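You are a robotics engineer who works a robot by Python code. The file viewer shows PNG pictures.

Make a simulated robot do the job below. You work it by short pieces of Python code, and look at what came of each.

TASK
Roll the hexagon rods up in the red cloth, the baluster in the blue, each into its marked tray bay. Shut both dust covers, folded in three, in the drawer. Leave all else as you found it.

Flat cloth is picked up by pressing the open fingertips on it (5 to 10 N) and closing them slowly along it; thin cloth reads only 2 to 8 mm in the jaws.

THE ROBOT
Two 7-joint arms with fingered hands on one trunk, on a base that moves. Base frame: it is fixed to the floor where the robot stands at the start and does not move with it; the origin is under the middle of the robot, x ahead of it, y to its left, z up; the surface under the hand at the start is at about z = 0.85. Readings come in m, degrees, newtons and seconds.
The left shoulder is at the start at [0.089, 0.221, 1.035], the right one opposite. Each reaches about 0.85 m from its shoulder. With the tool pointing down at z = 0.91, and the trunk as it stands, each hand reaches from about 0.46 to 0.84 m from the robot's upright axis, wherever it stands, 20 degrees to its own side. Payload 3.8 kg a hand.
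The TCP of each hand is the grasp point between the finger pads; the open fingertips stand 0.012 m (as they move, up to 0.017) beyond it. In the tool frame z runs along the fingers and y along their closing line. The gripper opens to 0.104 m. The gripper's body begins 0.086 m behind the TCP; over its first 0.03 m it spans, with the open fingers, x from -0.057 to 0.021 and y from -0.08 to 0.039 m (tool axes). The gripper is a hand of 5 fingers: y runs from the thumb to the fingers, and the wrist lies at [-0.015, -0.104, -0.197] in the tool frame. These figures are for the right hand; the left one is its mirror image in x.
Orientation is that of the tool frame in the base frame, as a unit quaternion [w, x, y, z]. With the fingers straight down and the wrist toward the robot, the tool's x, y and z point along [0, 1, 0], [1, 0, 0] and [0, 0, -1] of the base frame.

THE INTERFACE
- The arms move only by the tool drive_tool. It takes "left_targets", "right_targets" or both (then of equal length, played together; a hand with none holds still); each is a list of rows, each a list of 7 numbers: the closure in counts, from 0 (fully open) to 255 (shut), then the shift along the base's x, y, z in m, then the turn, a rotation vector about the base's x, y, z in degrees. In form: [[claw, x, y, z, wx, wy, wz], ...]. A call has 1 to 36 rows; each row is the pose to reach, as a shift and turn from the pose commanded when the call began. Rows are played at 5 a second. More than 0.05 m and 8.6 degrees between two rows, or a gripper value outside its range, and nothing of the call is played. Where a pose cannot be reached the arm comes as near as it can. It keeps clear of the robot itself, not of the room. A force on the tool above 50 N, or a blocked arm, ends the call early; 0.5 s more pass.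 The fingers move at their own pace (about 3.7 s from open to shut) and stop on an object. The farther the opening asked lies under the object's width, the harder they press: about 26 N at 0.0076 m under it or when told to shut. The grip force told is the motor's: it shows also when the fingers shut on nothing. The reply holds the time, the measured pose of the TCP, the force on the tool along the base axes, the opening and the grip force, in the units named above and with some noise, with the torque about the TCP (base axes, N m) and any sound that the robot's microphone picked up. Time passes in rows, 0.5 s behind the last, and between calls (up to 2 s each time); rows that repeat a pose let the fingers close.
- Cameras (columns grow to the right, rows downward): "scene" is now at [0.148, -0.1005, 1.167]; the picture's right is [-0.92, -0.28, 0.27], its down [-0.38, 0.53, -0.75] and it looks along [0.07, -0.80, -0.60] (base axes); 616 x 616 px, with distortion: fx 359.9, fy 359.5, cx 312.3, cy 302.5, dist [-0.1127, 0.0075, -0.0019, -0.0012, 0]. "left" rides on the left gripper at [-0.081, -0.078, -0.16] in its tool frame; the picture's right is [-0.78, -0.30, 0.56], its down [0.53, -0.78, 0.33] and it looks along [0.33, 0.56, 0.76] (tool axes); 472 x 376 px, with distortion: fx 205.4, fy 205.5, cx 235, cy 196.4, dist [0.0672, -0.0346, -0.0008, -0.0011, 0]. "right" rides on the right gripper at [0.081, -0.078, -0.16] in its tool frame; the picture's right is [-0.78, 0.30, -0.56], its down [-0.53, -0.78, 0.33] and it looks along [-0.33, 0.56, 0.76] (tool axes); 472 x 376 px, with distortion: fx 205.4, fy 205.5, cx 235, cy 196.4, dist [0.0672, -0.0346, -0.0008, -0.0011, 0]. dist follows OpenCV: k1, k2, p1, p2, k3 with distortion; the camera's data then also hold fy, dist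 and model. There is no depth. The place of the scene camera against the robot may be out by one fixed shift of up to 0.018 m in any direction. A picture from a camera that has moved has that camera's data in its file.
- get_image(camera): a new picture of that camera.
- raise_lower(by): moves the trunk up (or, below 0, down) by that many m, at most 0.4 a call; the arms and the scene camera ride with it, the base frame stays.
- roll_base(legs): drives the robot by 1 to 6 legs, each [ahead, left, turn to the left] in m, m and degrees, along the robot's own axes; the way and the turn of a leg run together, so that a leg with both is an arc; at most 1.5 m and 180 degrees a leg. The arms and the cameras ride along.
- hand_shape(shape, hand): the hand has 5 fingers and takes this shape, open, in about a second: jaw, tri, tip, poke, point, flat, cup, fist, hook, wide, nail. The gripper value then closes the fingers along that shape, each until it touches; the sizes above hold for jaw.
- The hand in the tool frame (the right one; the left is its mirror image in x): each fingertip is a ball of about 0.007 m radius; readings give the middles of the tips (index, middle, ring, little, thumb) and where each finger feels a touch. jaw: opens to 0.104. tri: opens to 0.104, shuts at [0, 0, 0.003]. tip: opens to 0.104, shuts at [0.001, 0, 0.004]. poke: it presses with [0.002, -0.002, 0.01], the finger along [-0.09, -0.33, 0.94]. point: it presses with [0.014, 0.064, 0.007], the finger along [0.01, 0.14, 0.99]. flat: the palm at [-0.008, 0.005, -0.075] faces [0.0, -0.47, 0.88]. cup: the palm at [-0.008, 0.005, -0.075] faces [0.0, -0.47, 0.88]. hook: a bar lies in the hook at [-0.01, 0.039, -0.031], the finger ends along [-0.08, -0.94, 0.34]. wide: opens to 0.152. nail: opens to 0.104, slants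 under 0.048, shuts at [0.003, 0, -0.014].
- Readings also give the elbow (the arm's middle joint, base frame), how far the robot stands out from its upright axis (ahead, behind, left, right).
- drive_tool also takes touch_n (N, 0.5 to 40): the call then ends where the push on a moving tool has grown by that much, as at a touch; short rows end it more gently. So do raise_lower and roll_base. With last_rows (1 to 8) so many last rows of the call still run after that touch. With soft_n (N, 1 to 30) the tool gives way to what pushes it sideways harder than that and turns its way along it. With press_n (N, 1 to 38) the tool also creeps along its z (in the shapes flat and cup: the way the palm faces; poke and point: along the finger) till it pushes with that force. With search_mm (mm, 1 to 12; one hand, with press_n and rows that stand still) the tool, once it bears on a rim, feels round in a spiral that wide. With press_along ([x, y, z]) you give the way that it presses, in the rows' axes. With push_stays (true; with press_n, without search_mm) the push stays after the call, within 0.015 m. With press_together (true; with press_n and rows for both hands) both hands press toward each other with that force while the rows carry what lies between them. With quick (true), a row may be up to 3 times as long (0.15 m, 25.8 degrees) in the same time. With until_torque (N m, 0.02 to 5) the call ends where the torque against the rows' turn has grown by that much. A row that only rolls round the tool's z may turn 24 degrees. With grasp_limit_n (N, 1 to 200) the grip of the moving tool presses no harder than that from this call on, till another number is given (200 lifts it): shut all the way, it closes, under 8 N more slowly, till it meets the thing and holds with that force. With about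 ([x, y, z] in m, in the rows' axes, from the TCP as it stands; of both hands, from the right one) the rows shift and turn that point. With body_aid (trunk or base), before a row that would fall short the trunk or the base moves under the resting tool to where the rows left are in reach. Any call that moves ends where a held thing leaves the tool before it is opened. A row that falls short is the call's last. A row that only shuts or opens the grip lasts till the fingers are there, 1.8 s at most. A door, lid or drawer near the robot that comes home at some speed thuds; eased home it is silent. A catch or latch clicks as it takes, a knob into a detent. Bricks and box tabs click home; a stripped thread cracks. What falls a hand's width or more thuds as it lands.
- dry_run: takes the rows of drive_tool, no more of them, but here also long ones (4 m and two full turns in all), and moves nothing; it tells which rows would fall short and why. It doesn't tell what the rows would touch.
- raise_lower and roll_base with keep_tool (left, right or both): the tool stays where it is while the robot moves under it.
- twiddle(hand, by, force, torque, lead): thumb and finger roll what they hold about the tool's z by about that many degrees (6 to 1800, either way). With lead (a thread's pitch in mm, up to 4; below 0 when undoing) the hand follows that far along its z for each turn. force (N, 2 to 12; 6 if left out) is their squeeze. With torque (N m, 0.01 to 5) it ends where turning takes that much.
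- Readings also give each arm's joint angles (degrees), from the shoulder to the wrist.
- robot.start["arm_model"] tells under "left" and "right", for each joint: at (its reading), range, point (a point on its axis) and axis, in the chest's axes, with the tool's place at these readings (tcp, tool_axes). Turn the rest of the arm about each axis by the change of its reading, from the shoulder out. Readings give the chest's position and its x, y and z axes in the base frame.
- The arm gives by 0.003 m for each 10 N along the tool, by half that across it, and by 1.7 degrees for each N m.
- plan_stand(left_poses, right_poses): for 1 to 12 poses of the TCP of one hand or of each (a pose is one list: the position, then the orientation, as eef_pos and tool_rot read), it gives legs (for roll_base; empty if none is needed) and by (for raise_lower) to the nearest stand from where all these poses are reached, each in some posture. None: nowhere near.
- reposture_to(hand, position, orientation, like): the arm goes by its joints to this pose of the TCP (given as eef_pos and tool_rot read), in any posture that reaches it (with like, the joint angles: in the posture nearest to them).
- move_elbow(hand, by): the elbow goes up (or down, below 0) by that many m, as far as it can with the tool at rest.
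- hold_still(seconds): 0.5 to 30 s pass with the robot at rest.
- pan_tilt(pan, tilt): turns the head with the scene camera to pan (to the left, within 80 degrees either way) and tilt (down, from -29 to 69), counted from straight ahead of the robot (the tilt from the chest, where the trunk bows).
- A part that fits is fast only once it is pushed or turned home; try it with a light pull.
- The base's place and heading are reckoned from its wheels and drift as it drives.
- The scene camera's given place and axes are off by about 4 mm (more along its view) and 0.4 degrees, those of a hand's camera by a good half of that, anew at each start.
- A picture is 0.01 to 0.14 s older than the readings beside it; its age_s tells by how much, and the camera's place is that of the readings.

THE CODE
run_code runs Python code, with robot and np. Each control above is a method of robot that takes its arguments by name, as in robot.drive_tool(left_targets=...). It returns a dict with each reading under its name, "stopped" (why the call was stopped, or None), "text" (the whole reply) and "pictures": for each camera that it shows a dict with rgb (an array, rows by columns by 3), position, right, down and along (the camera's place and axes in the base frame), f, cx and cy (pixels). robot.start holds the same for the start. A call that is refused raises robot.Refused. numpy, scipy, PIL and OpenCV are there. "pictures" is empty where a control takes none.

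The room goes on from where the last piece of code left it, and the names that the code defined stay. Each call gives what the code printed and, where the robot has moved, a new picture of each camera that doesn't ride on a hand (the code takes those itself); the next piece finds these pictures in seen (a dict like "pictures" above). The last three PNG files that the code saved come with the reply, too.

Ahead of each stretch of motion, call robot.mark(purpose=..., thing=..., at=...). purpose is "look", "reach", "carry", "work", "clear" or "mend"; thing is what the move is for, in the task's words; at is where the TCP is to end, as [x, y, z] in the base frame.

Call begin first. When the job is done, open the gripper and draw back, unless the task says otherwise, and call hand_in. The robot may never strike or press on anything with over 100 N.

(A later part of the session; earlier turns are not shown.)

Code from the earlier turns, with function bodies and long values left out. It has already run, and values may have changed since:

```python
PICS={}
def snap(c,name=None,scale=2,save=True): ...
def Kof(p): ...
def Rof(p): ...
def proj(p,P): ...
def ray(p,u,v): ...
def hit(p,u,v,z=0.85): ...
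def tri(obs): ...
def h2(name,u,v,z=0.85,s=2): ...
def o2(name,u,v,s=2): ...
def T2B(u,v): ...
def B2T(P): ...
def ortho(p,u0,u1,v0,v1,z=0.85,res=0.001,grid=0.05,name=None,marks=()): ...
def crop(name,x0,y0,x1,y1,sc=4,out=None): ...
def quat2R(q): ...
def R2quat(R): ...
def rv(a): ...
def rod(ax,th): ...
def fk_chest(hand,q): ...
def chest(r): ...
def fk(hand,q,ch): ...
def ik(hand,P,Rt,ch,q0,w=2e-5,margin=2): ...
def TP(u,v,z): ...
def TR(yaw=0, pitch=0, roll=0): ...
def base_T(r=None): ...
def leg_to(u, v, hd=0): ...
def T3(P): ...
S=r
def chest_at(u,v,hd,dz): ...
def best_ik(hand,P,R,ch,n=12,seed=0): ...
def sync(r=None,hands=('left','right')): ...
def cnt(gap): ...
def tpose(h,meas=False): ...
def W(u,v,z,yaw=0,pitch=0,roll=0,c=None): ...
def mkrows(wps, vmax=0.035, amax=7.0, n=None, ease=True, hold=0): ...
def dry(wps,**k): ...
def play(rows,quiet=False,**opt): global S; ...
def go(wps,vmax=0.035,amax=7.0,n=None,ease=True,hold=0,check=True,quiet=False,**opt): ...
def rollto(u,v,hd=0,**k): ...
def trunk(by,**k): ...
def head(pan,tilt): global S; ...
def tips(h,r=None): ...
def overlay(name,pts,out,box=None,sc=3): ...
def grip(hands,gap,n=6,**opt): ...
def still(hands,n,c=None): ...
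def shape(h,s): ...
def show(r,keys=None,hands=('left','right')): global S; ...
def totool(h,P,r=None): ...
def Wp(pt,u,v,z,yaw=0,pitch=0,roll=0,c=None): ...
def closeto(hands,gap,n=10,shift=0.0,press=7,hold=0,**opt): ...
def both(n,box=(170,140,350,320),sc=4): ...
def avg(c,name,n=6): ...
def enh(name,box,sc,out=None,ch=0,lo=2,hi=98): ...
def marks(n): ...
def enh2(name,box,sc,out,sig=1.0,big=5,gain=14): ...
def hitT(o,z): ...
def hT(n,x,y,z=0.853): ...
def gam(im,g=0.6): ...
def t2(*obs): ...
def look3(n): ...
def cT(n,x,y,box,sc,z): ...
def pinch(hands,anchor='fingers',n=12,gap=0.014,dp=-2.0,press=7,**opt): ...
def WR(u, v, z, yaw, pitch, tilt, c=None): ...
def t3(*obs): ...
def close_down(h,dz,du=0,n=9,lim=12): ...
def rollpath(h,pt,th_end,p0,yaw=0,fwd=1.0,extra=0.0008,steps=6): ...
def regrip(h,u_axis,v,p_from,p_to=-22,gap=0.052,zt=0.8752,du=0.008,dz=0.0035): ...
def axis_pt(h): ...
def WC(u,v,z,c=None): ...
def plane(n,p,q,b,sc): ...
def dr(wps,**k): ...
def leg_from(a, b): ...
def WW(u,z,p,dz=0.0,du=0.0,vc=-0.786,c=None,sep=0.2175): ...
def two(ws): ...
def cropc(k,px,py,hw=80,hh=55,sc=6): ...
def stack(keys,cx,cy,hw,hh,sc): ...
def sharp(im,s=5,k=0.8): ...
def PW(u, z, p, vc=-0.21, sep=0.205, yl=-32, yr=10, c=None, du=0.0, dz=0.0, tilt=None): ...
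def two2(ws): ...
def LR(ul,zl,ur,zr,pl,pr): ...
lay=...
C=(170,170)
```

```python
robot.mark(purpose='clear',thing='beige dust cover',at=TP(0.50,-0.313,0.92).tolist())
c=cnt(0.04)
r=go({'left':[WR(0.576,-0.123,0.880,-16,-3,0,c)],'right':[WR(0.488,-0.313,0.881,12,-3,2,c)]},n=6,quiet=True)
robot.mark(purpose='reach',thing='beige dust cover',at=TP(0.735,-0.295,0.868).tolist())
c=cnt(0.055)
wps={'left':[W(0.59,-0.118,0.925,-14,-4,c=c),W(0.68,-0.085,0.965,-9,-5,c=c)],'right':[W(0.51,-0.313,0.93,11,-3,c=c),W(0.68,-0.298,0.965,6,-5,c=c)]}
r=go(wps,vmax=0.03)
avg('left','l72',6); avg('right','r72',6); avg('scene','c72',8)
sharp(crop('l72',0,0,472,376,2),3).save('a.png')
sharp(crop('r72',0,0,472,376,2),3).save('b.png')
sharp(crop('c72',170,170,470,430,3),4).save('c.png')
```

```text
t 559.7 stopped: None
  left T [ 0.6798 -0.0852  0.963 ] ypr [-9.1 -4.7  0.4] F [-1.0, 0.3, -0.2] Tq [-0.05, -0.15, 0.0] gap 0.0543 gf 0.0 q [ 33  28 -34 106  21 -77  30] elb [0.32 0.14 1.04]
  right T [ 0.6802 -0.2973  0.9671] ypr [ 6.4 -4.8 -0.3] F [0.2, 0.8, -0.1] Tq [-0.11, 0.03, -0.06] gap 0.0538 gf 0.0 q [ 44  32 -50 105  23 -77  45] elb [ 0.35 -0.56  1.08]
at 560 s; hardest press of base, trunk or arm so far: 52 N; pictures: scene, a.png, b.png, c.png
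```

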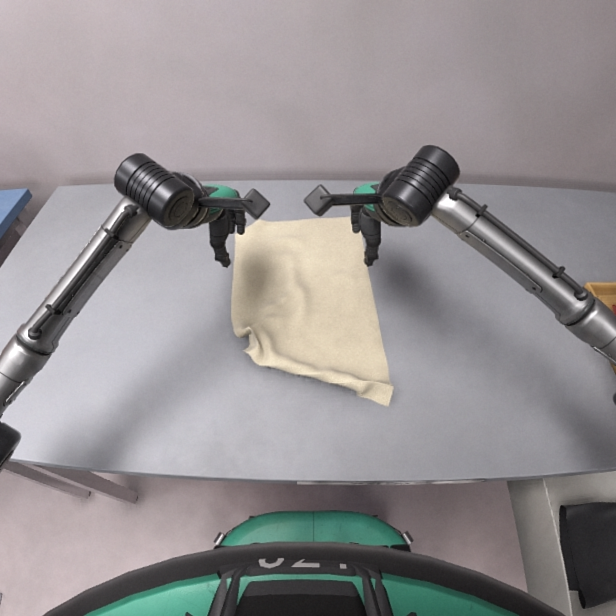

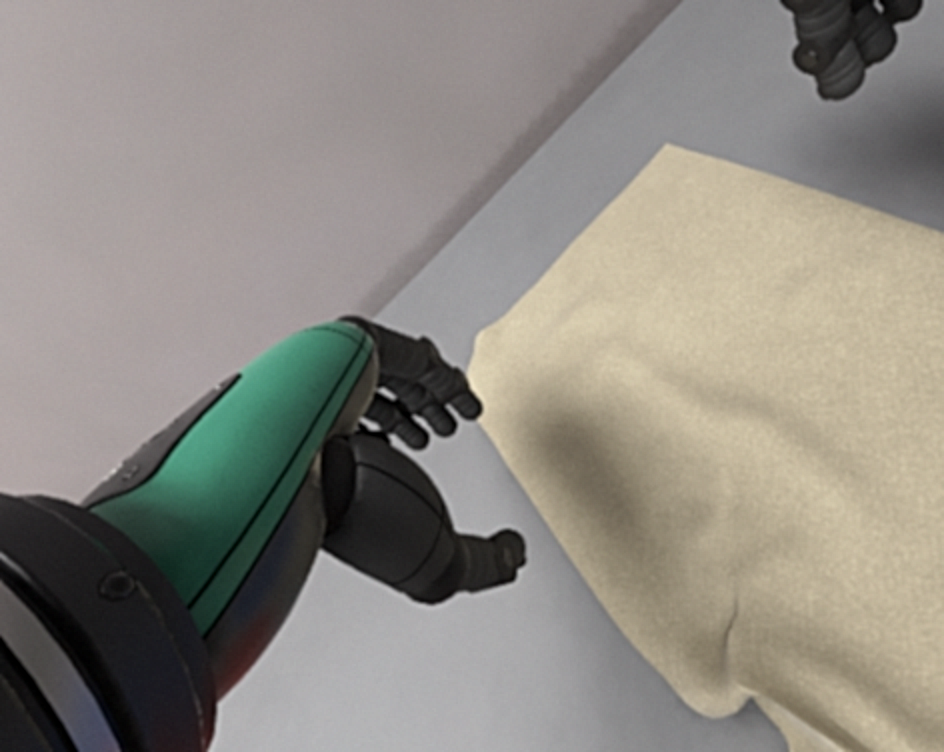

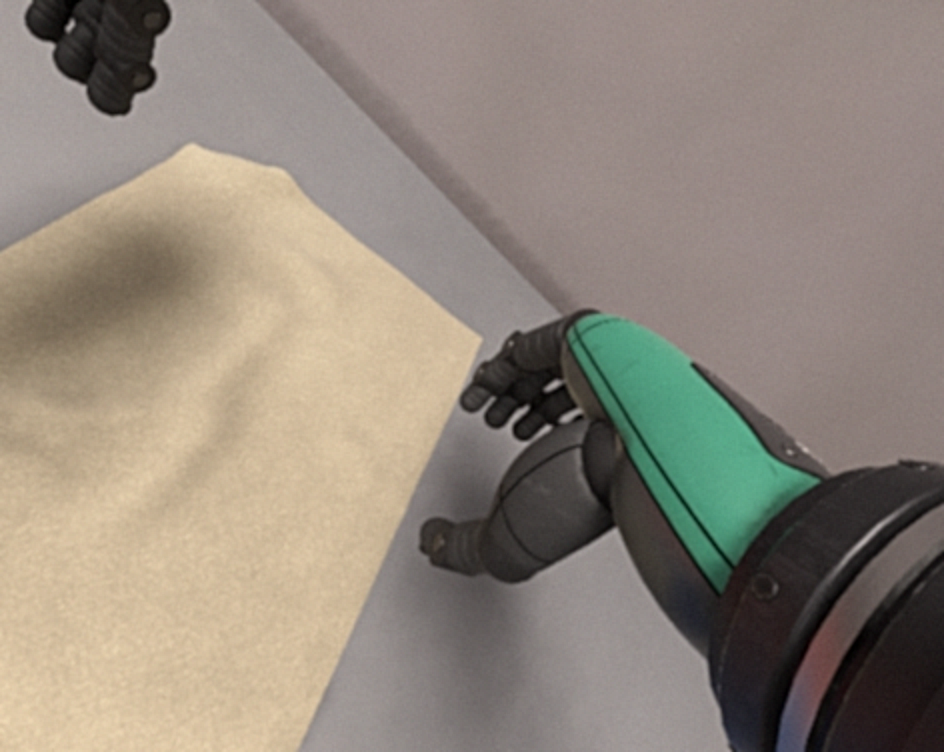

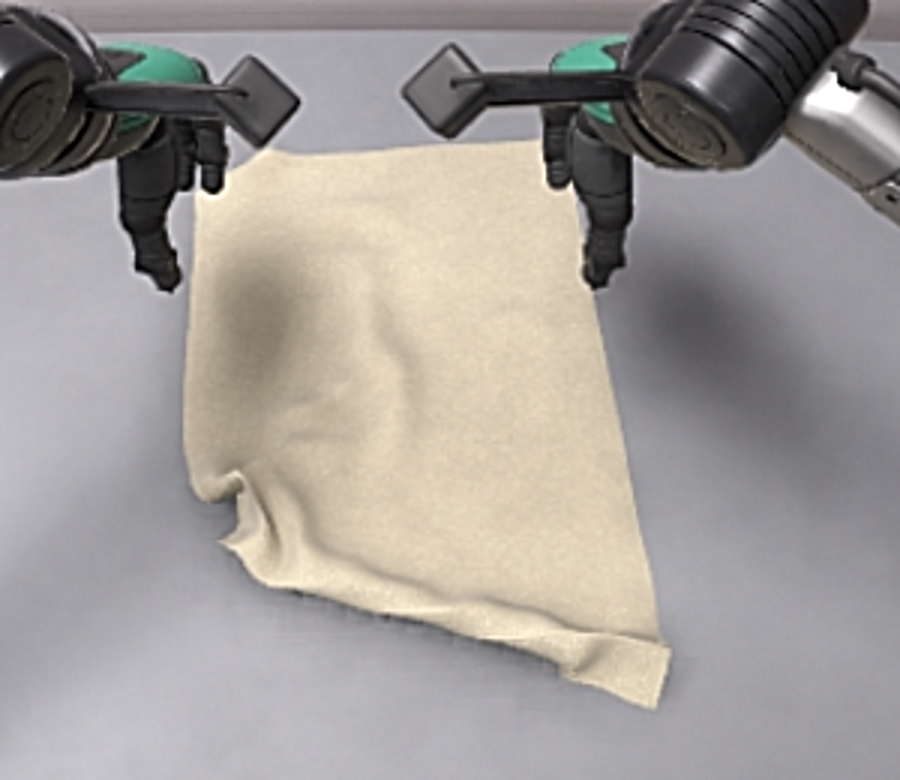

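```python
C=(170,170)
for nm,(x,y) in dict(R=(657,710),ridgeR=(669,648),Ntip=(219,541),fold=(268,585),notch=(203,498)).items():
    print(nm,cT('c72',x,y,C,3,0.856))
print('r: F',hT('r72',482,339,0.855),'re',hT('r72',412,497,0.855),hT('r72',300,750,0.855),'far',hT('r72',330,215,0.855),'le',hT('r72',60,222,0.855))
print('l: F',hT('l72',667,143,0.855),'far',hT('l72',570,245,0.855),hT('l72',510,312,0.855),'le',hT('l72',510,465,0.855),hT('l72',560,545,0.855),hT('l72',620,630,0.855),'re',hT('l72',900,218,0.855))
ortho(PICS['c72'],0.42,0.92,-0.40,0.02,z=0.855,res=0.0005,grid=0.02,name='a')
```

```text
R [ 0.4459 -0.3233  0.856 ]
ridgeR [ 0.4795 -0.3335  0.856 ]
Ntip [ 0.5431 -0.0941  0.856 ]
fold [ 0.5163 -0.1235  0.856 ]
notch [ 0.571  -0.0818  0.856 ]
r: F [ 0.8888 -0.3105  0.855 ] re [ 0.708  -0.3197  0.855 ] [ 0.5678 -0.3271  0.855 ] far [ 0.8766 -0.138   0.855 ] le [ 0.7227 -0.0607  0.855 ]
l: F [ 0.8816 -0.319   0.855 ] far [ 0.8728 -0.2124  0.855 ] [ 0.8627 -0.1359  0.855 ] le [ 0.7372 -0.0636  0.855 ] [ 0.6685 -0.0668  0.855 ] [ 0.6141 -0.0726  0.855 ] re [ 0.7045 -0.3261  0.855 ]
at 560 s; hardest press of base, trunk or arm so far: 52 N; pictures: a.png
```

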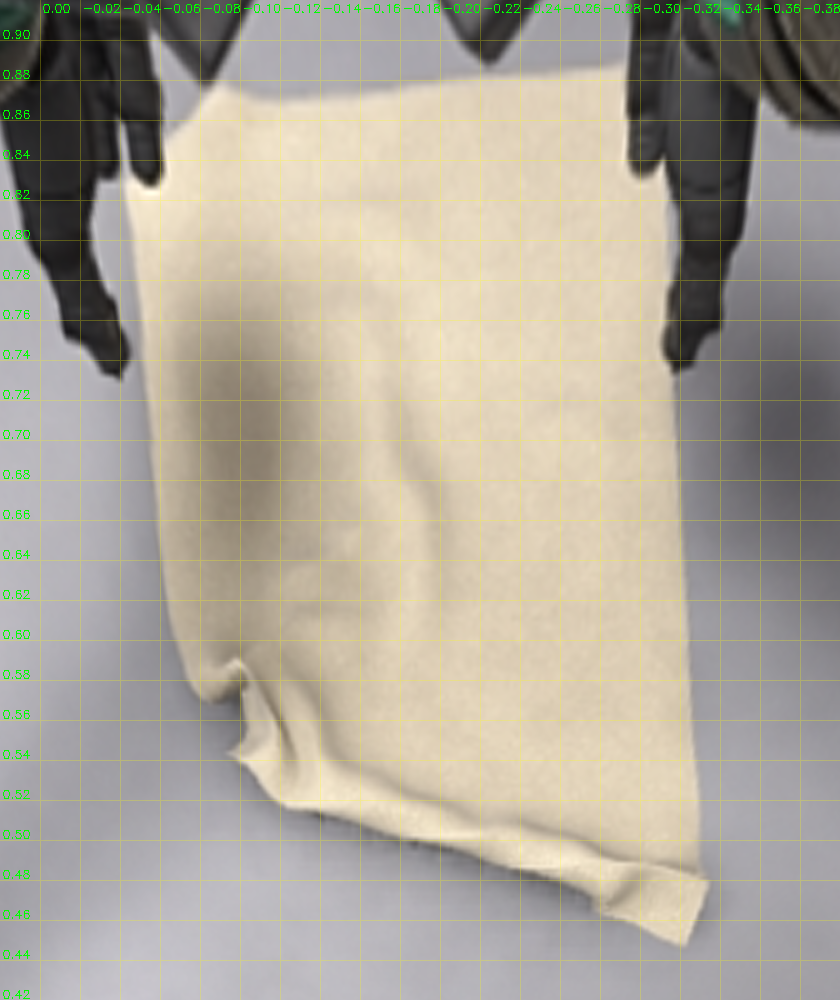

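```python
c=cnt(0.055)
wps={'left':[W(0.716,-0.088,0.90,-7,-3,c=c),W(0.719,-0.0885,0.869,-7,-2,c=c)],'right':[W(0.736,-0.295,0.90,11,-3,c=c),W(0.742,-0.294,0.868,11,-2,c=c)]}
print(dr(wps))
r=go(wps,vmax=0.02)
robot.mark(purpose='work',thing='beige dust cover',at=TP(0.722,-0.298,0.865).tolist())
H=['left','right']
r=play(still(H,4),press_n=6.5)
r=pinch(H,'thumb',n=12,press=6.5)
r=play(still(H,4,255),press_n=5,grasp_limit_n=18)
sync(r,H)
avg('left','l73',4); avg('right','r73',4); avg('scene','c73',4)
sharp(crop('l73',0,0,472,376,2),3).save('a.png')
sharp(crop('r73',0,0,472,376,2),3).save('b.png')
sharp(crop('c73',170,170,470,430,3),4).save('c.png')
```

```text
every row is in reach
t 561.7 stopped: None
  left T [ 0.7182 -0.0883  0.8666] ypr [-6.8 -1.7  0.1] F [-0.2, -0.2, 0.5] Tq [0.03, -0.05, 0.02] gap 0.0543 gf 0.1 q [ 34  22 -38  85  17 -64  29] elb [0.33 0.1  1.03]
  right T [ 0.7418 -0.2937  0.8705] ypr [11.3 -2.3 -0.1] F [0.0, 0.4, -0.3] Tq [-0.05, -0.01, -0.04] gap 0.0538 gf 0.0 q [ 46  23 -52  77  25 -58  33] elb [ 0.37 -0.52  1.07]
t 563.0 stopped: None
  left T [ 0.7186 -0.089   0.8661] ypr [-6.9 -1.7  0.1] F [-0.2, -0.2, 6.0] Tq [0.1, 0.14, 0.0] gap 0.0549 gf 0.1 q [ 34  21 -38  85  17 -64  29] elb [0.33 0.1  1.03]
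  right T [ 0.7416 -0.2938  0.8655] ypr [11.2 -2.1 -0.1] F [0.3, -0.1, 6.8] Tq [-0.07, 0.31, -0.03] gap 0.0549 gf 0.2 q [ 46  22 -52  76  25 -58  33] elb [ 0.37 -0.52  1.07]
  > left_mean force: [-0.43, 0.02, 4.93]
  > right_mean force: [0.3, 0.31, 3.47]
t 566.0 stopped: stopped in row 12 (left hand): the held thing left the tool; the commanded pose is now the measured one
  left T [ 0.7004 -0.0867  0.863 ] ypr [-6.8 -3.4  0.3] F [0.2, -0.4, 2.3] Tq [-0.04, -0.11, 0.0] gap 0.0118 gf 21.0 q [ 30  24 -37  91  15 -64  31] elb [0.31 0.11 1.03]
  right T [ 0.7243 -0.2972  0.8629] ypr [10.9 -4.4 -0.1] F [0.2, 0.2, 1.9] Tq [-0.03, 0.05, -0.02] gap 0.012 gf 14.6 q [ 42  26 -52  83  22 -57  37] elb [ 0.35 -0.53  1.06]
t 568.1 stopped: None
  left T [ 0.7002 -0.0872  0.8652] ypr [-6.9 -3.6  0.1] F [-0.5, -0.7, 5.0] Tq [0.0, -0.12, -0.01] gap 0.0 gf 17.6 q [ 30  24 -37  91  15 -64  31] elb [0.31 0.11 1.03]
  right T [ 0.7241 -0.2965  0.8634] ypr [10.9 -4.6 -0. ] F [0.7, 0.6, 5.2] Tq [-0.04, 0.01, -0.03] gap 0.0081 gf 17.9 q [ 42  26 -52  83  21 -57  37] elb [ 0.35 -0.53  1.06]
  > left_mean force: [-0.58, -0.38, 4.13]
  > right_mean force: [0.12, 0.16, 5.3]
at 568 s; hardest press of base, trunk or arm so far: 52 N; pictures: scene, a.png, b.png, c.png
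```

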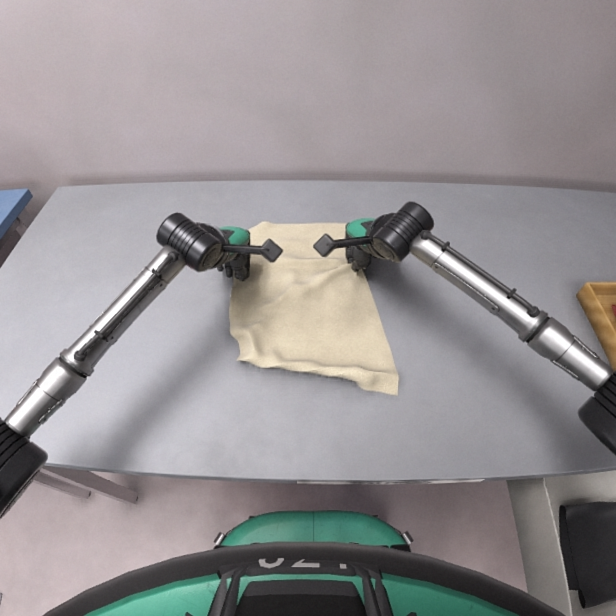

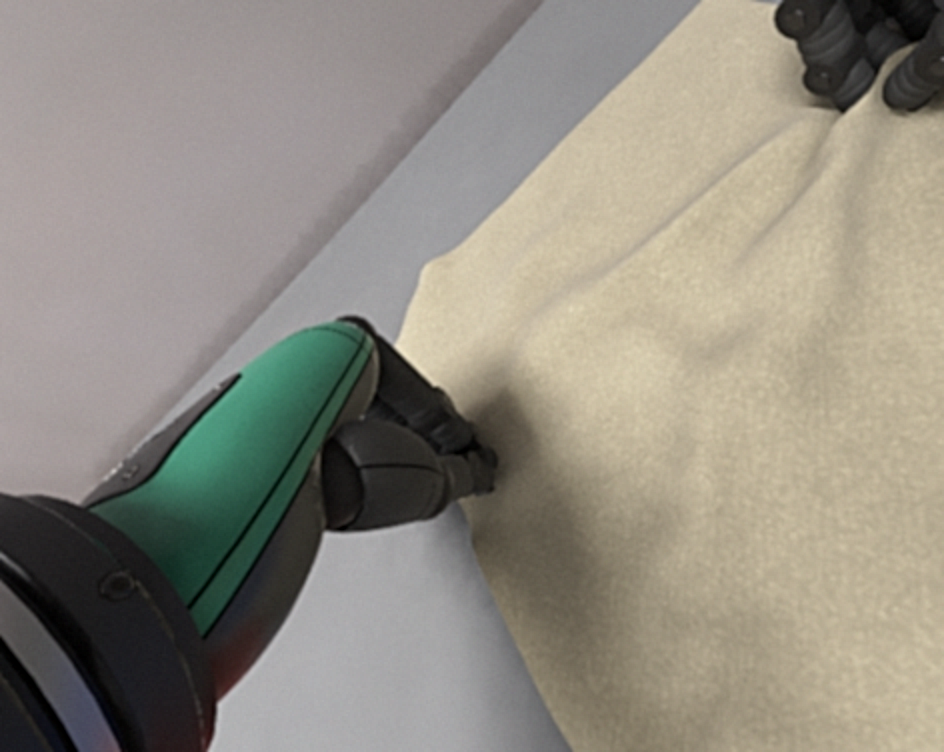

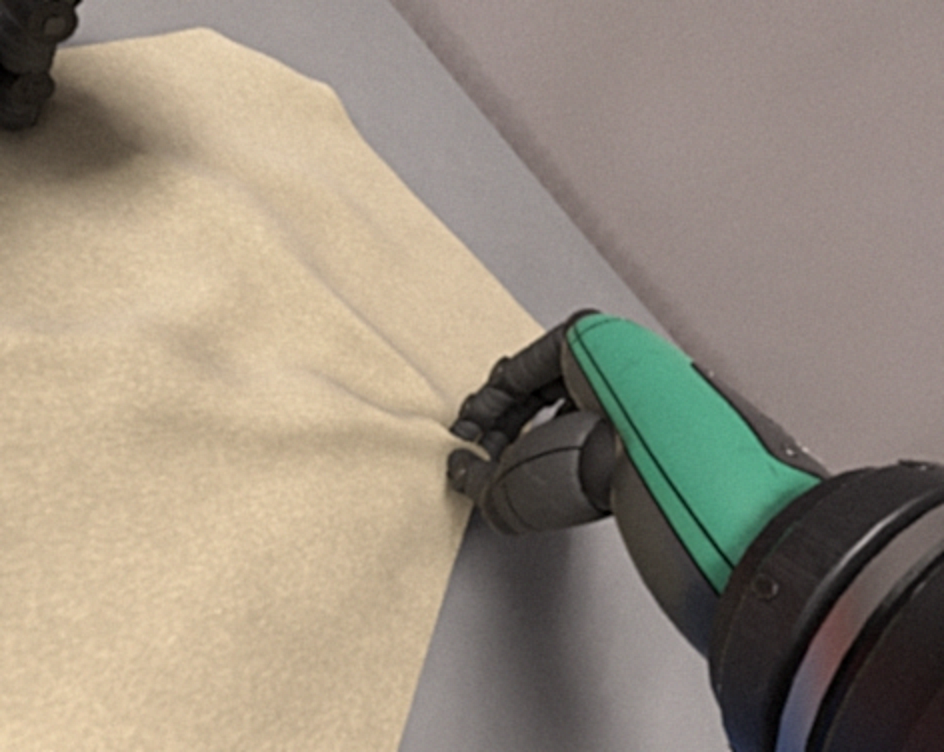

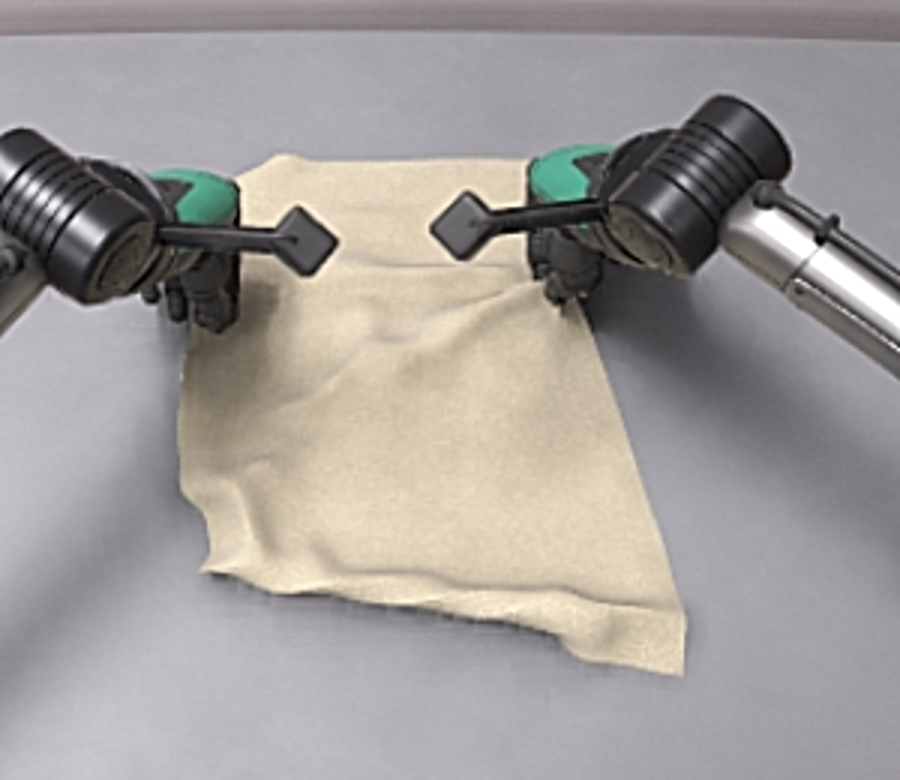

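```python
print('l: far',hT('l73',600,105,0.855),hT('l73',520,190,0.855),hT('l73',462,245,0.855),'Lf1',hT('l73',424,264,0.858),'Lf2?',hT('l73',400,342,0.856))
print('le',hT('l73',472,540,0.855),hT('l73',520,650,0.855),hT('l73',572,750,0.855))
print('r: Lf2',hT('r73',205,29,0.857),'Lf1',hT('r73',330,85,0.858),'far',hT('r73',400,175,0.855),hT('r73',540,327,0.855),'le',hT('r73',100,42,0.855))
print('r72: Lf2',hT('r72',192,143,0.857),'Lf1',hT('r72',285,170,0.858))
```

```text
l: far [ 0.8596 -0.2572  0.855 ] [ 0.8557 -0.1921  0.855 ] [ 0.858  -0.1415  0.855 ] Lf1 [ 0.8702 -0.112   0.858 ] Lf2? [ 0.8254 -0.069   0.856 ]
le [ 0.6788 -0.0651  0.855 ] [ 0.6316 -0.0676  0.855 ] [ 0.5997 -0.0721  0.855 ]
r: Lf2 [ 0.8266 -0.0588  0.857 ] Lf1 [ 0.8737 -0.1021  0.858 ] far [ 0.8667 -0.1645  0.855 ] [ 0.8628 -0.2985  0.855 ] le [ 0.7715 -0.0581  0.855 ]
r72: Lf2 [ 0.8338 -0.0483  0.857 ] Lf1 [ 0.8778 -0.0928  0.858 ]
at 568 s; hardest press of base, trunk or arm so far: 52 N; pictures: none, as the robot has not moved
```

```python
robot.mark(purpose='mend',thing='beige dust cover',at=TP(0.716,-0.091,0.866).tolist())
c=cnt(0.055)
r=go({'left':[W(0.702,-0.088,0.880,-6,-2,c=cnt(0.006))]},n=3,quiet=True,grasp_limit_n=18)
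r=go({'left':[W(0.712,-0.090,0.882,-4,0,c=cnt(0.04)),W(0.716,-0.091,0.876,-4,0.5,c=c),W(0.716,-0.091,0.869,-4,0.5,c=c)]},n=12)
r=play(still(['left'],5),press_n=7)
avg('left','l74',3)
sharp(crop('l74',0,0,472,376,2),3).save('a.png')
print(S['left_fingertips'], [k for k in S if 'touch' in k], S['text'][-900:])
```

```text
t 572.2 stopped: None
  left T [ 0.716  -0.0906  0.8663] ypr [-4.   0.7 -0.2] F [-0.6, -0.1, 0.8] Tq [0.02, -0.13, 0.02] gap 0.0549 gf 0.0 q [ 35  20 -37  84  16 -68  31] elb [0.33 0.09 1.03]
t 573.7 stopped: None
  left T [ 0.7163 -0.0904  0.8654] ypr [-3.9  0.1 -0.2] F [-0.6, 0.5, 6.8] Tq [0.02, -0.36, 0.04] gap 0.0554 gf 0.0 q [ 34  20 -37  84  16 -67  31] elb [0.33 0.09 1.03]
  > left_mean force: [-0.72, 0.28, 5.79]
[[-0.005, 0.0343, 0.0041], [0.0107, 0.0345, 0.0037], [0.0282, 0.0357, 0.0001], [0.0416, 0.0369, -0.0116], [-0.0006, -0.0364, 0.0023]] [] .4498, 0.8634]
right_tool_rot: [0.029, 0.718, 0.695, 0.028]
right_force: [0.8, 0.5, 3.9]
right_mean force: [0.85, 0.54, 3.8]
right_wrist_torque: [-0.03, 0.04, -0.02]
right_finger_gap: 0.0081
right_grip_force: 18.1
right_shape: jaw
right_fingertips: [[0.0066, 0.0108, 0.003], [-0.0112, 0.0095, 0.0023], [-0.0276, 0.008, 0.0007], [-0.0417, 0.0089, -0.0122], [0.0011, -0.002, -0.0007]]
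right_joint angles: [41.7, 25.5, -52.0, 83.1, 21.5, -57.2, 36.5]
right_elbow: [0.2221, -0.599, 1.059]
left joints allow a turn about the tool's z of: [90.0, -90.0]
trunk travel left (down, up): [-0.331, 0.125]
robot x, y, heading: [0.0879, -0.2355, -12.5]
stands out: [0.65, 0.38, 0.38, 0.4]
chest position: [0.0707, -0.2307, 1.2604]
chest axes: [[0.9747, -0.2194, -0.0418], [0.2196, 0.9756, 0.0], [0.0408, -0.0092, 0.9991]]
head pan, tilt: [0.0, 49.9]
hardest press of base, trunk or arm so far: 52 N
stops so far: 1
at 574 s; hardest press of base, trunk or arm so far: 52 N; pictures: scene, a.png
```

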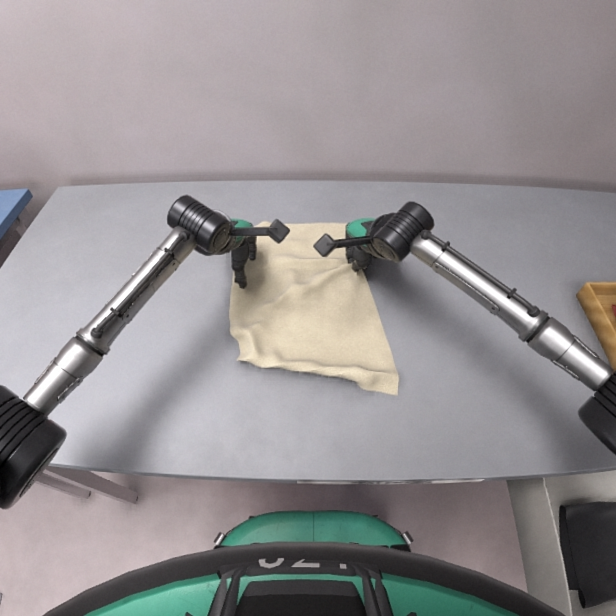

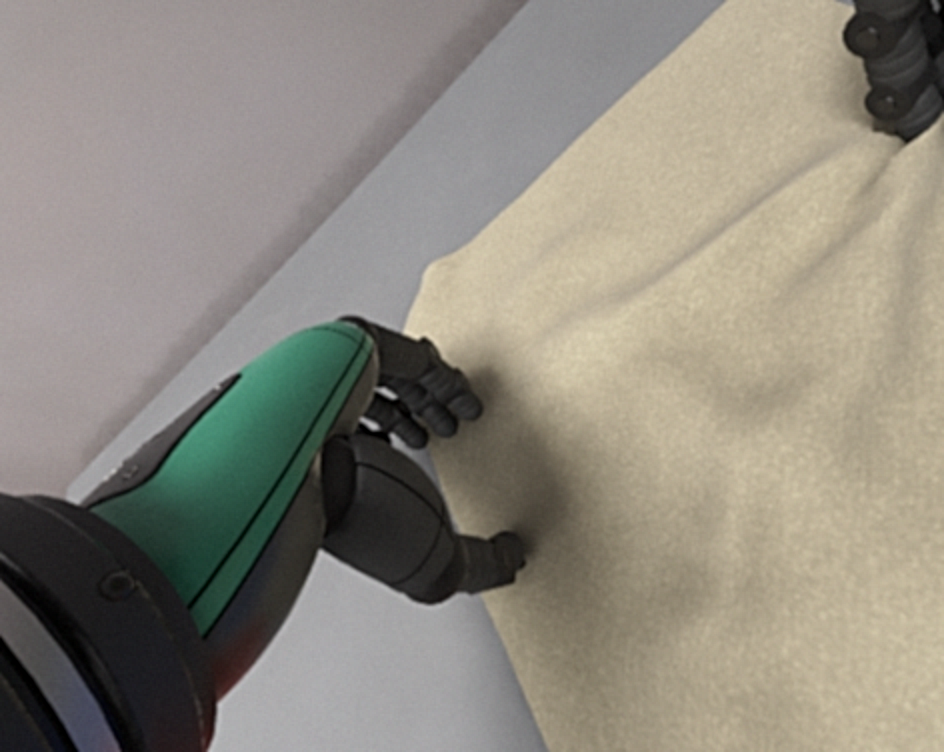

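```python
robot.mark(purpose='work',thing='beige dust cover',at=TP(0.697,-0.089,0.865).tolist())
r=pinch(['left'],'thumb',n=4,gap=0.044,dp=-1.3,press=7)
avg('left','l75',2)
sharp(crop('l75',170,120,370,320,4.5),5).save('a.png')
```

```text
t 575.1 stopped: None
  left T [ 0.7115 -0.0911  0.8649] ypr [-3.8 -0.9 -0.1] F [-0.7, -0.1, 6.7] Tq [0.0, -0.14, 0.01] gap 0.0423 gf 0.0 q [ 33  20 -37  86  15 -67  32] elb [0.32 0.1  1.03]
at 575 s; hardest press of base, trunk or arm so far: 52 N; pictures: scene, a.png
```

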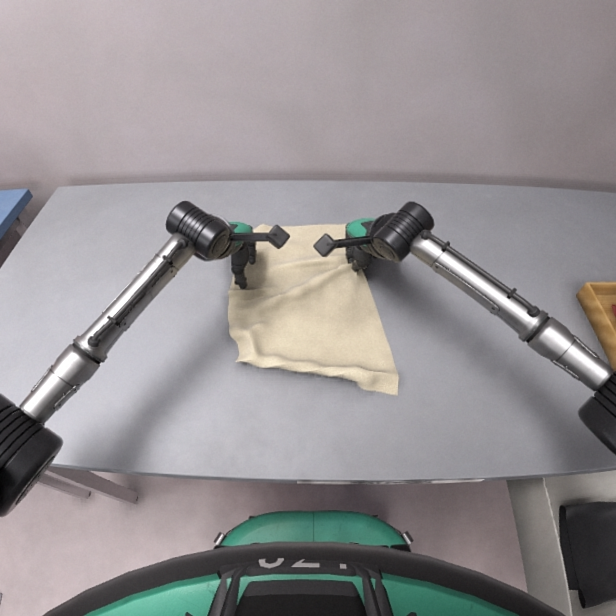

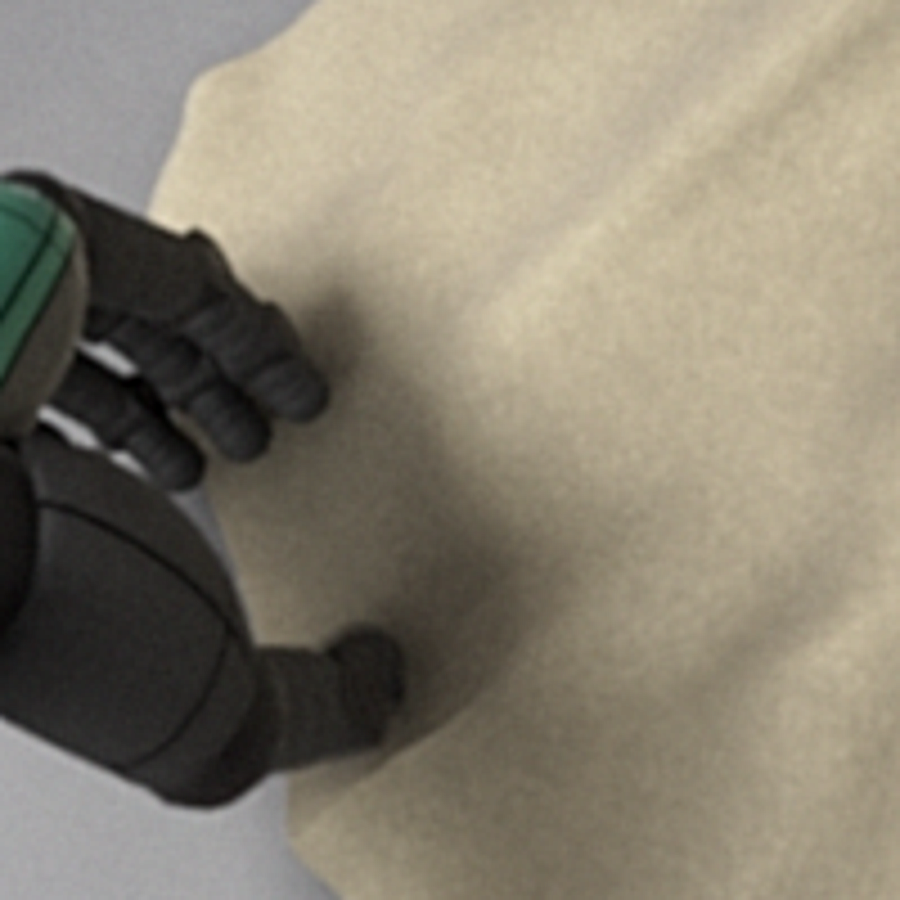

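```python
r=pinch(['left'],'thumb',n=9,gap=0.014,dp=-1.2,press=7)
r=play(still(['left'],4,255),press_n=5,grasp_limit_n=18)
sync(r,['left'])
avg('left','l76',3); avg('right','r76',3); avg('scene','c76',4)
sharp(crop('l76',170,120,370,320,4.5),5).save('a.png')
sharp(crop('r76',0,0,472,376,2),3).save('b.png')
sharp(crop('c76',170,170,470,430,3),4).save('c.png')
```

```text
t 577.8 stopped: None
  left T [ 0.6978 -0.0902  0.8639] ypr [-3.9 -2.5  0. ] F [0.3, -0.8, 6.7] Tq [-0.08, -0.19, 0.0] gap 0.0132 gf 5.6 q [ 30  22 -37  91  13 -66  34] elb [0.31 0.11 1.02]
t 579.0 stopped: None
  left T [ 0.6966 -0.0896  0.8645] ypr [-3.9 -2.2 -0.1] F [0.3, 0.2, 5.3] Tq [-0.03, -0.18, 0.04] gap 0.0073 gf 17.6 q [ 30  22 -37  91  13 -67  34] elb [0.31 0.11 1.02]
  > left_mean force: [0.24, -0.66, 5.58]
at 579 s; hardest press of base, trunk or arm so far: 52 N; pictures: scene, a.png, b.png, c.png
```

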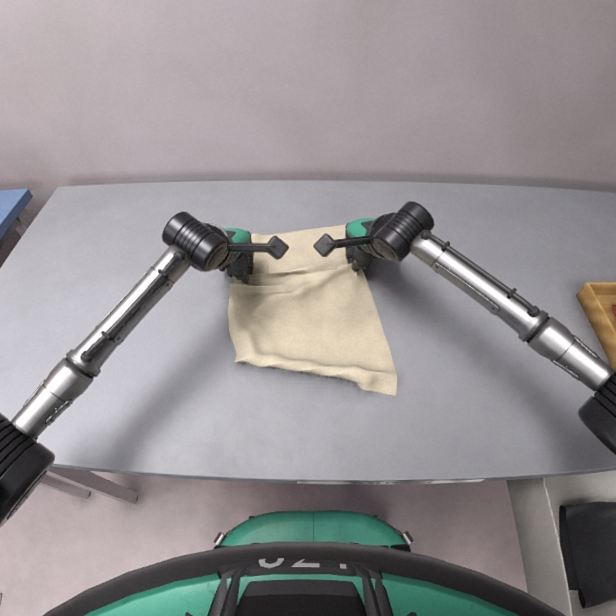

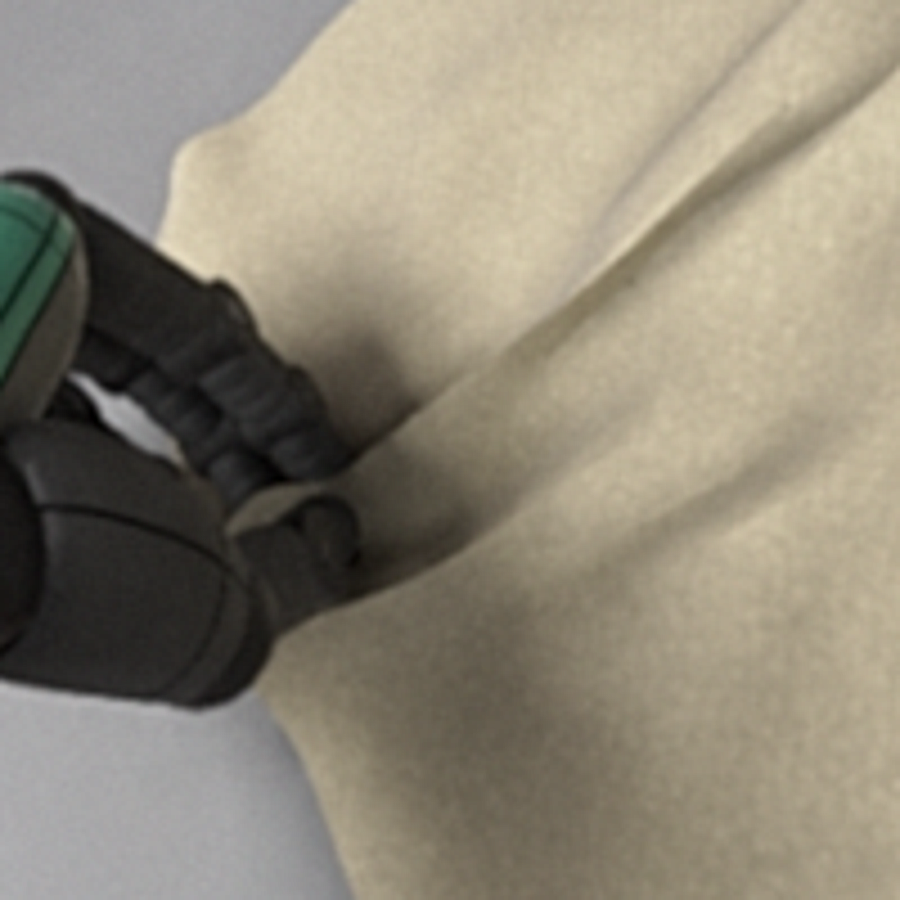

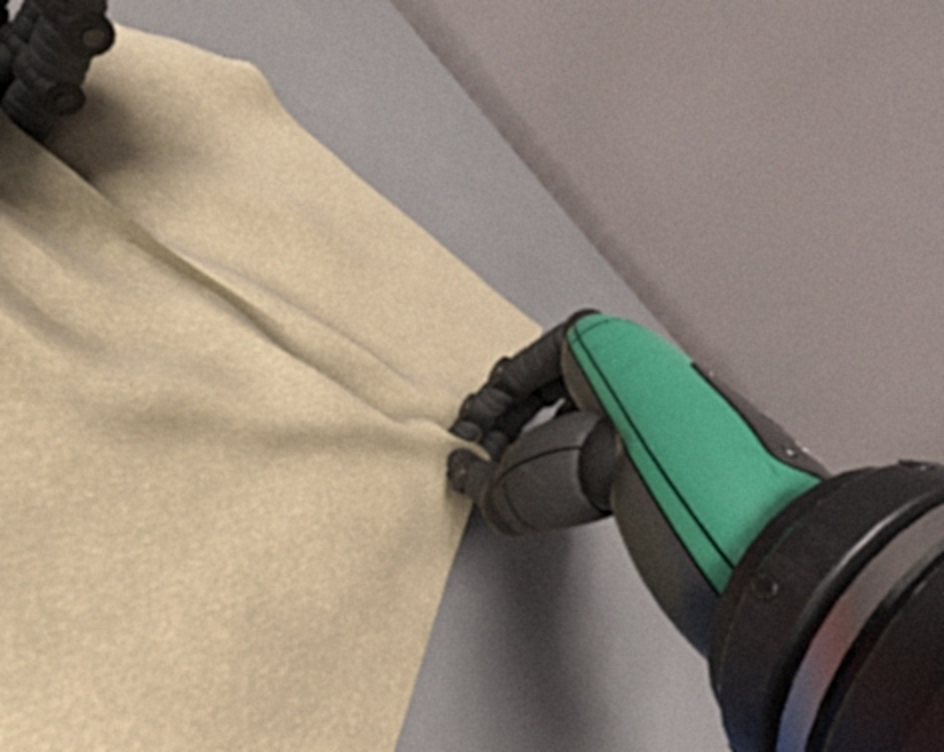

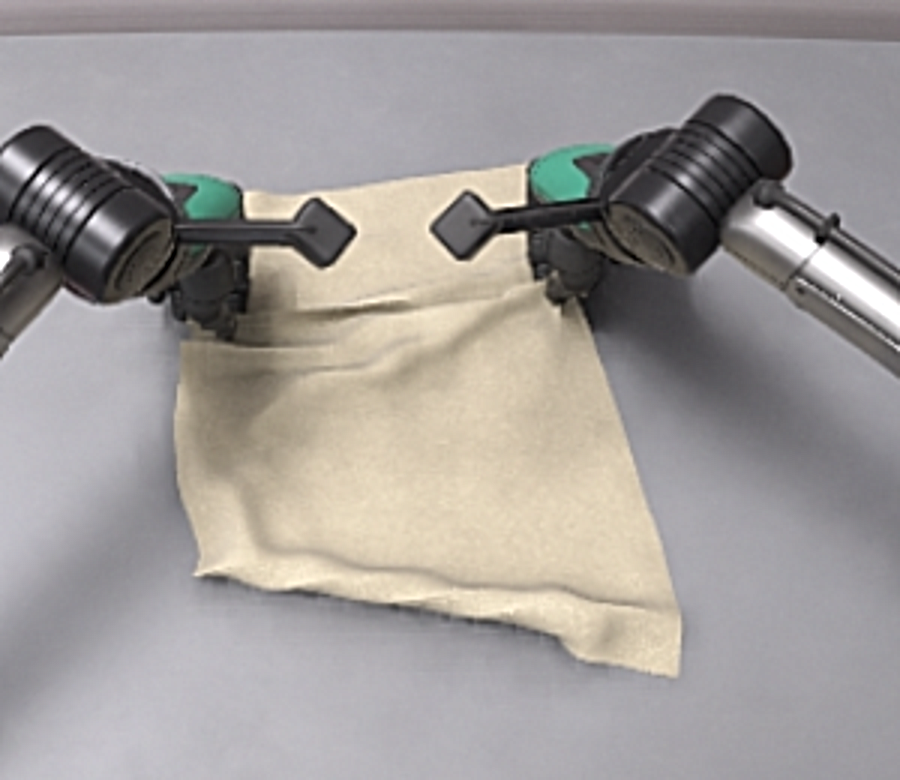

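```python
robot.mark(purpose='carry',thing='beige dust cover',at=TP(0.635,-0.3145,1.23).tolist())
def BW(u,z,p,dz=0.0,du=0.0,vc=-0.21,c=None,sep=0.209):
    return (W(u+du,vc+sep/2,z+dz,-9,p,c=c),W(u,vc-sep/2,z,7,p,c=c))
ws=[BW(0.722,0.89,-5,du=-0.025,vc=-0.194,sep=0.2075),BW(0.69,1.03,-14,du=-0.008,vc=-0.203),BW(0.635,1.23,-30)]
print(dr(two2(ws)))
r=go(two2(ws),vmax=0.026)
robot.hold_still(seconds=0.5)
avg('left','l77',3); avg('right','r77',3); avg('scene','c77',4)
sharp(crop('l77',0,0,472,376,2),3).save('a.png')
sharp(crop('r77',0,0,472,376,2),3).save('b.png')
sharp(crop('c77',150,60,480,380,2.8),4).save('c.png')
```

```text
every row is in reach
t 583.4 stopped: None
  left T [ 0.6348 -0.1052  1.2258] ypr [ -9.3 -29.3   0.2] F [-1.5, 0.1, 0.5] Tq [0.03, -0.01, 0.03] gap 0.007 gf 18.4 q [ 48  26 -26 131  19 -95  34] elb [0.37 0.13 1.09]
  right T [ 0.6356 -0.3153  1.2273] ypr [  7.1 -29.5  -0.1] F [0.5, 0.4, -0.7] Tq [-0.04, -0.04, -0.05] gap 0.0078 gf 18.6 q [ 56  36 -35 131  25 -93  45] elb [ 0.37 -0.59  1.13]
at 585 s; hardest press of base, trunk or arm so far: 52 N; pictures: scene, a.png, b.png, c.png
```

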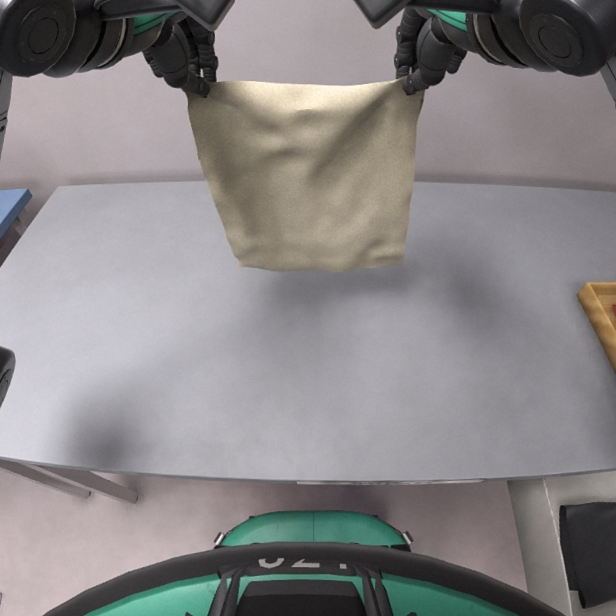

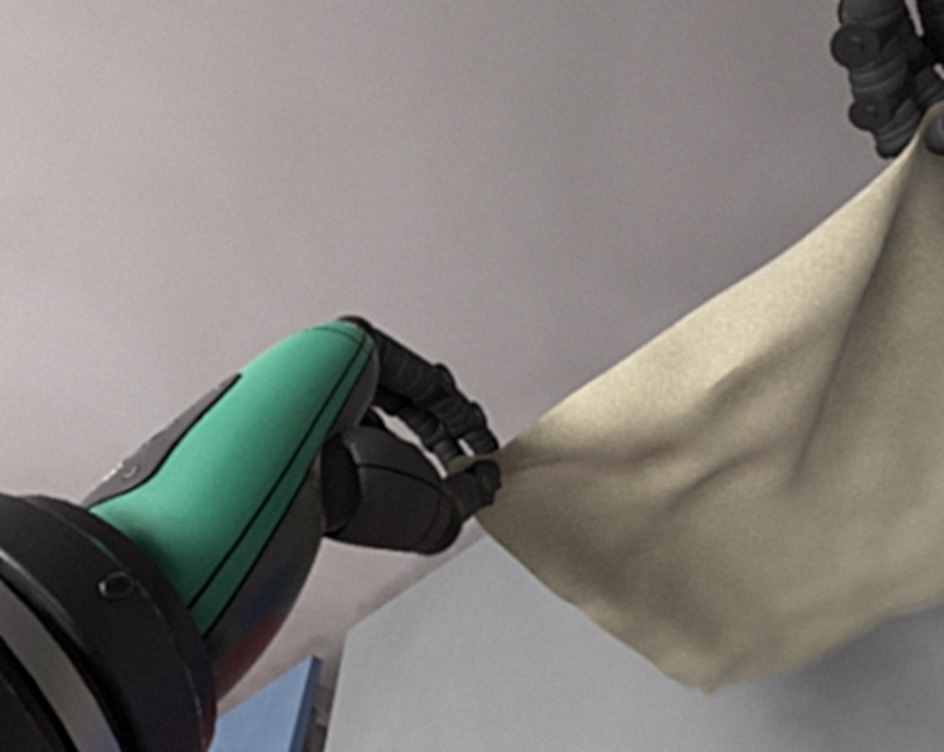

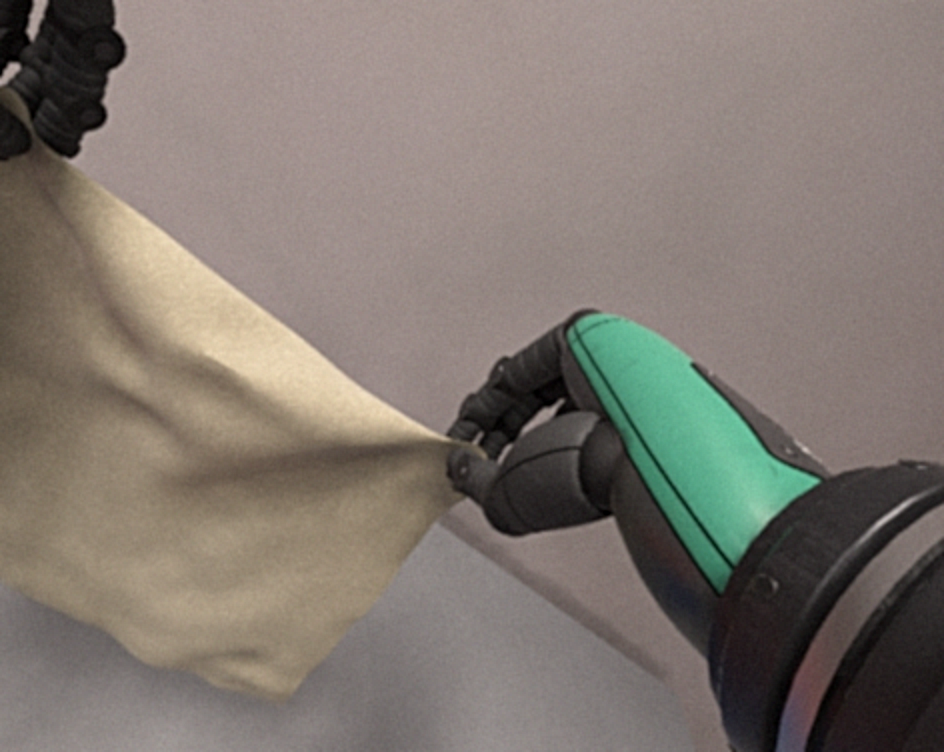

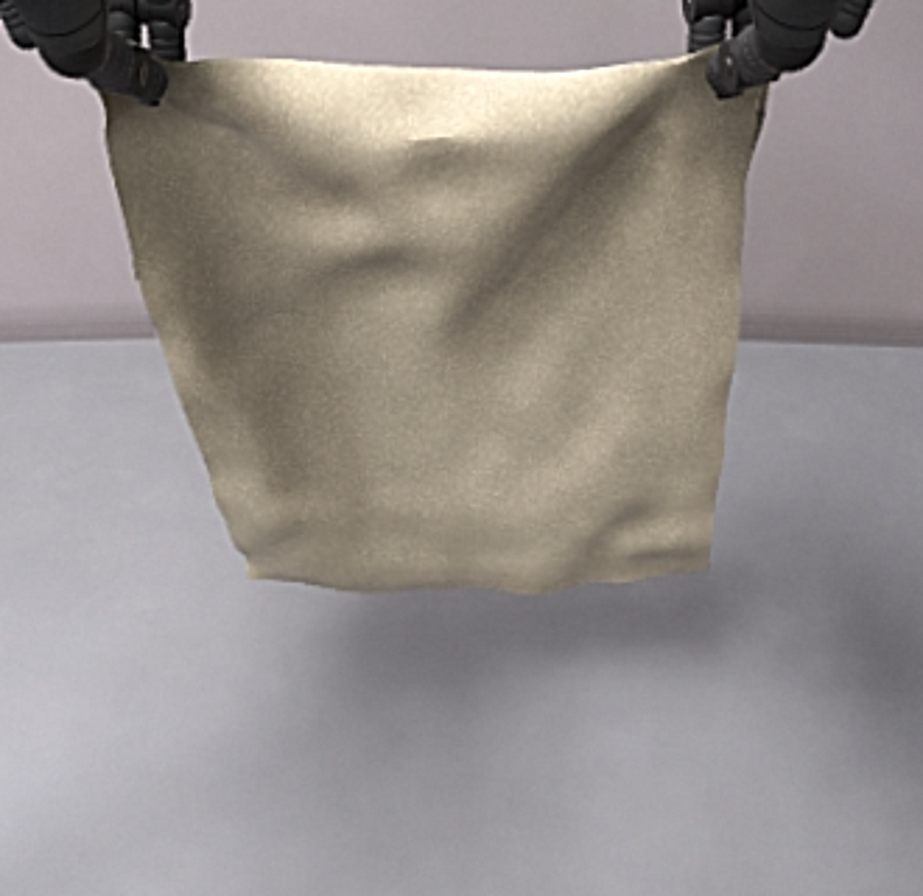

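```python
snap('left','l78'); snap('right','r78'); snap('scene','c78')
avg('left','l79',8); avg('right','r79',8); avg('scene','c79',8)
sharp(crop('l79',220,170,472,376,3.6),4).save('a.png')
sharp(crop('r79',0,170,252,376,3.6),4).save('b.png')
sharp(crop('c79',170,60,450,300,3.5),4).save('c.png')
```

```text
at 585 s; hardest press of base, trunk or arm so far: 52 N; pictures: a.png, b.png, c.png
```

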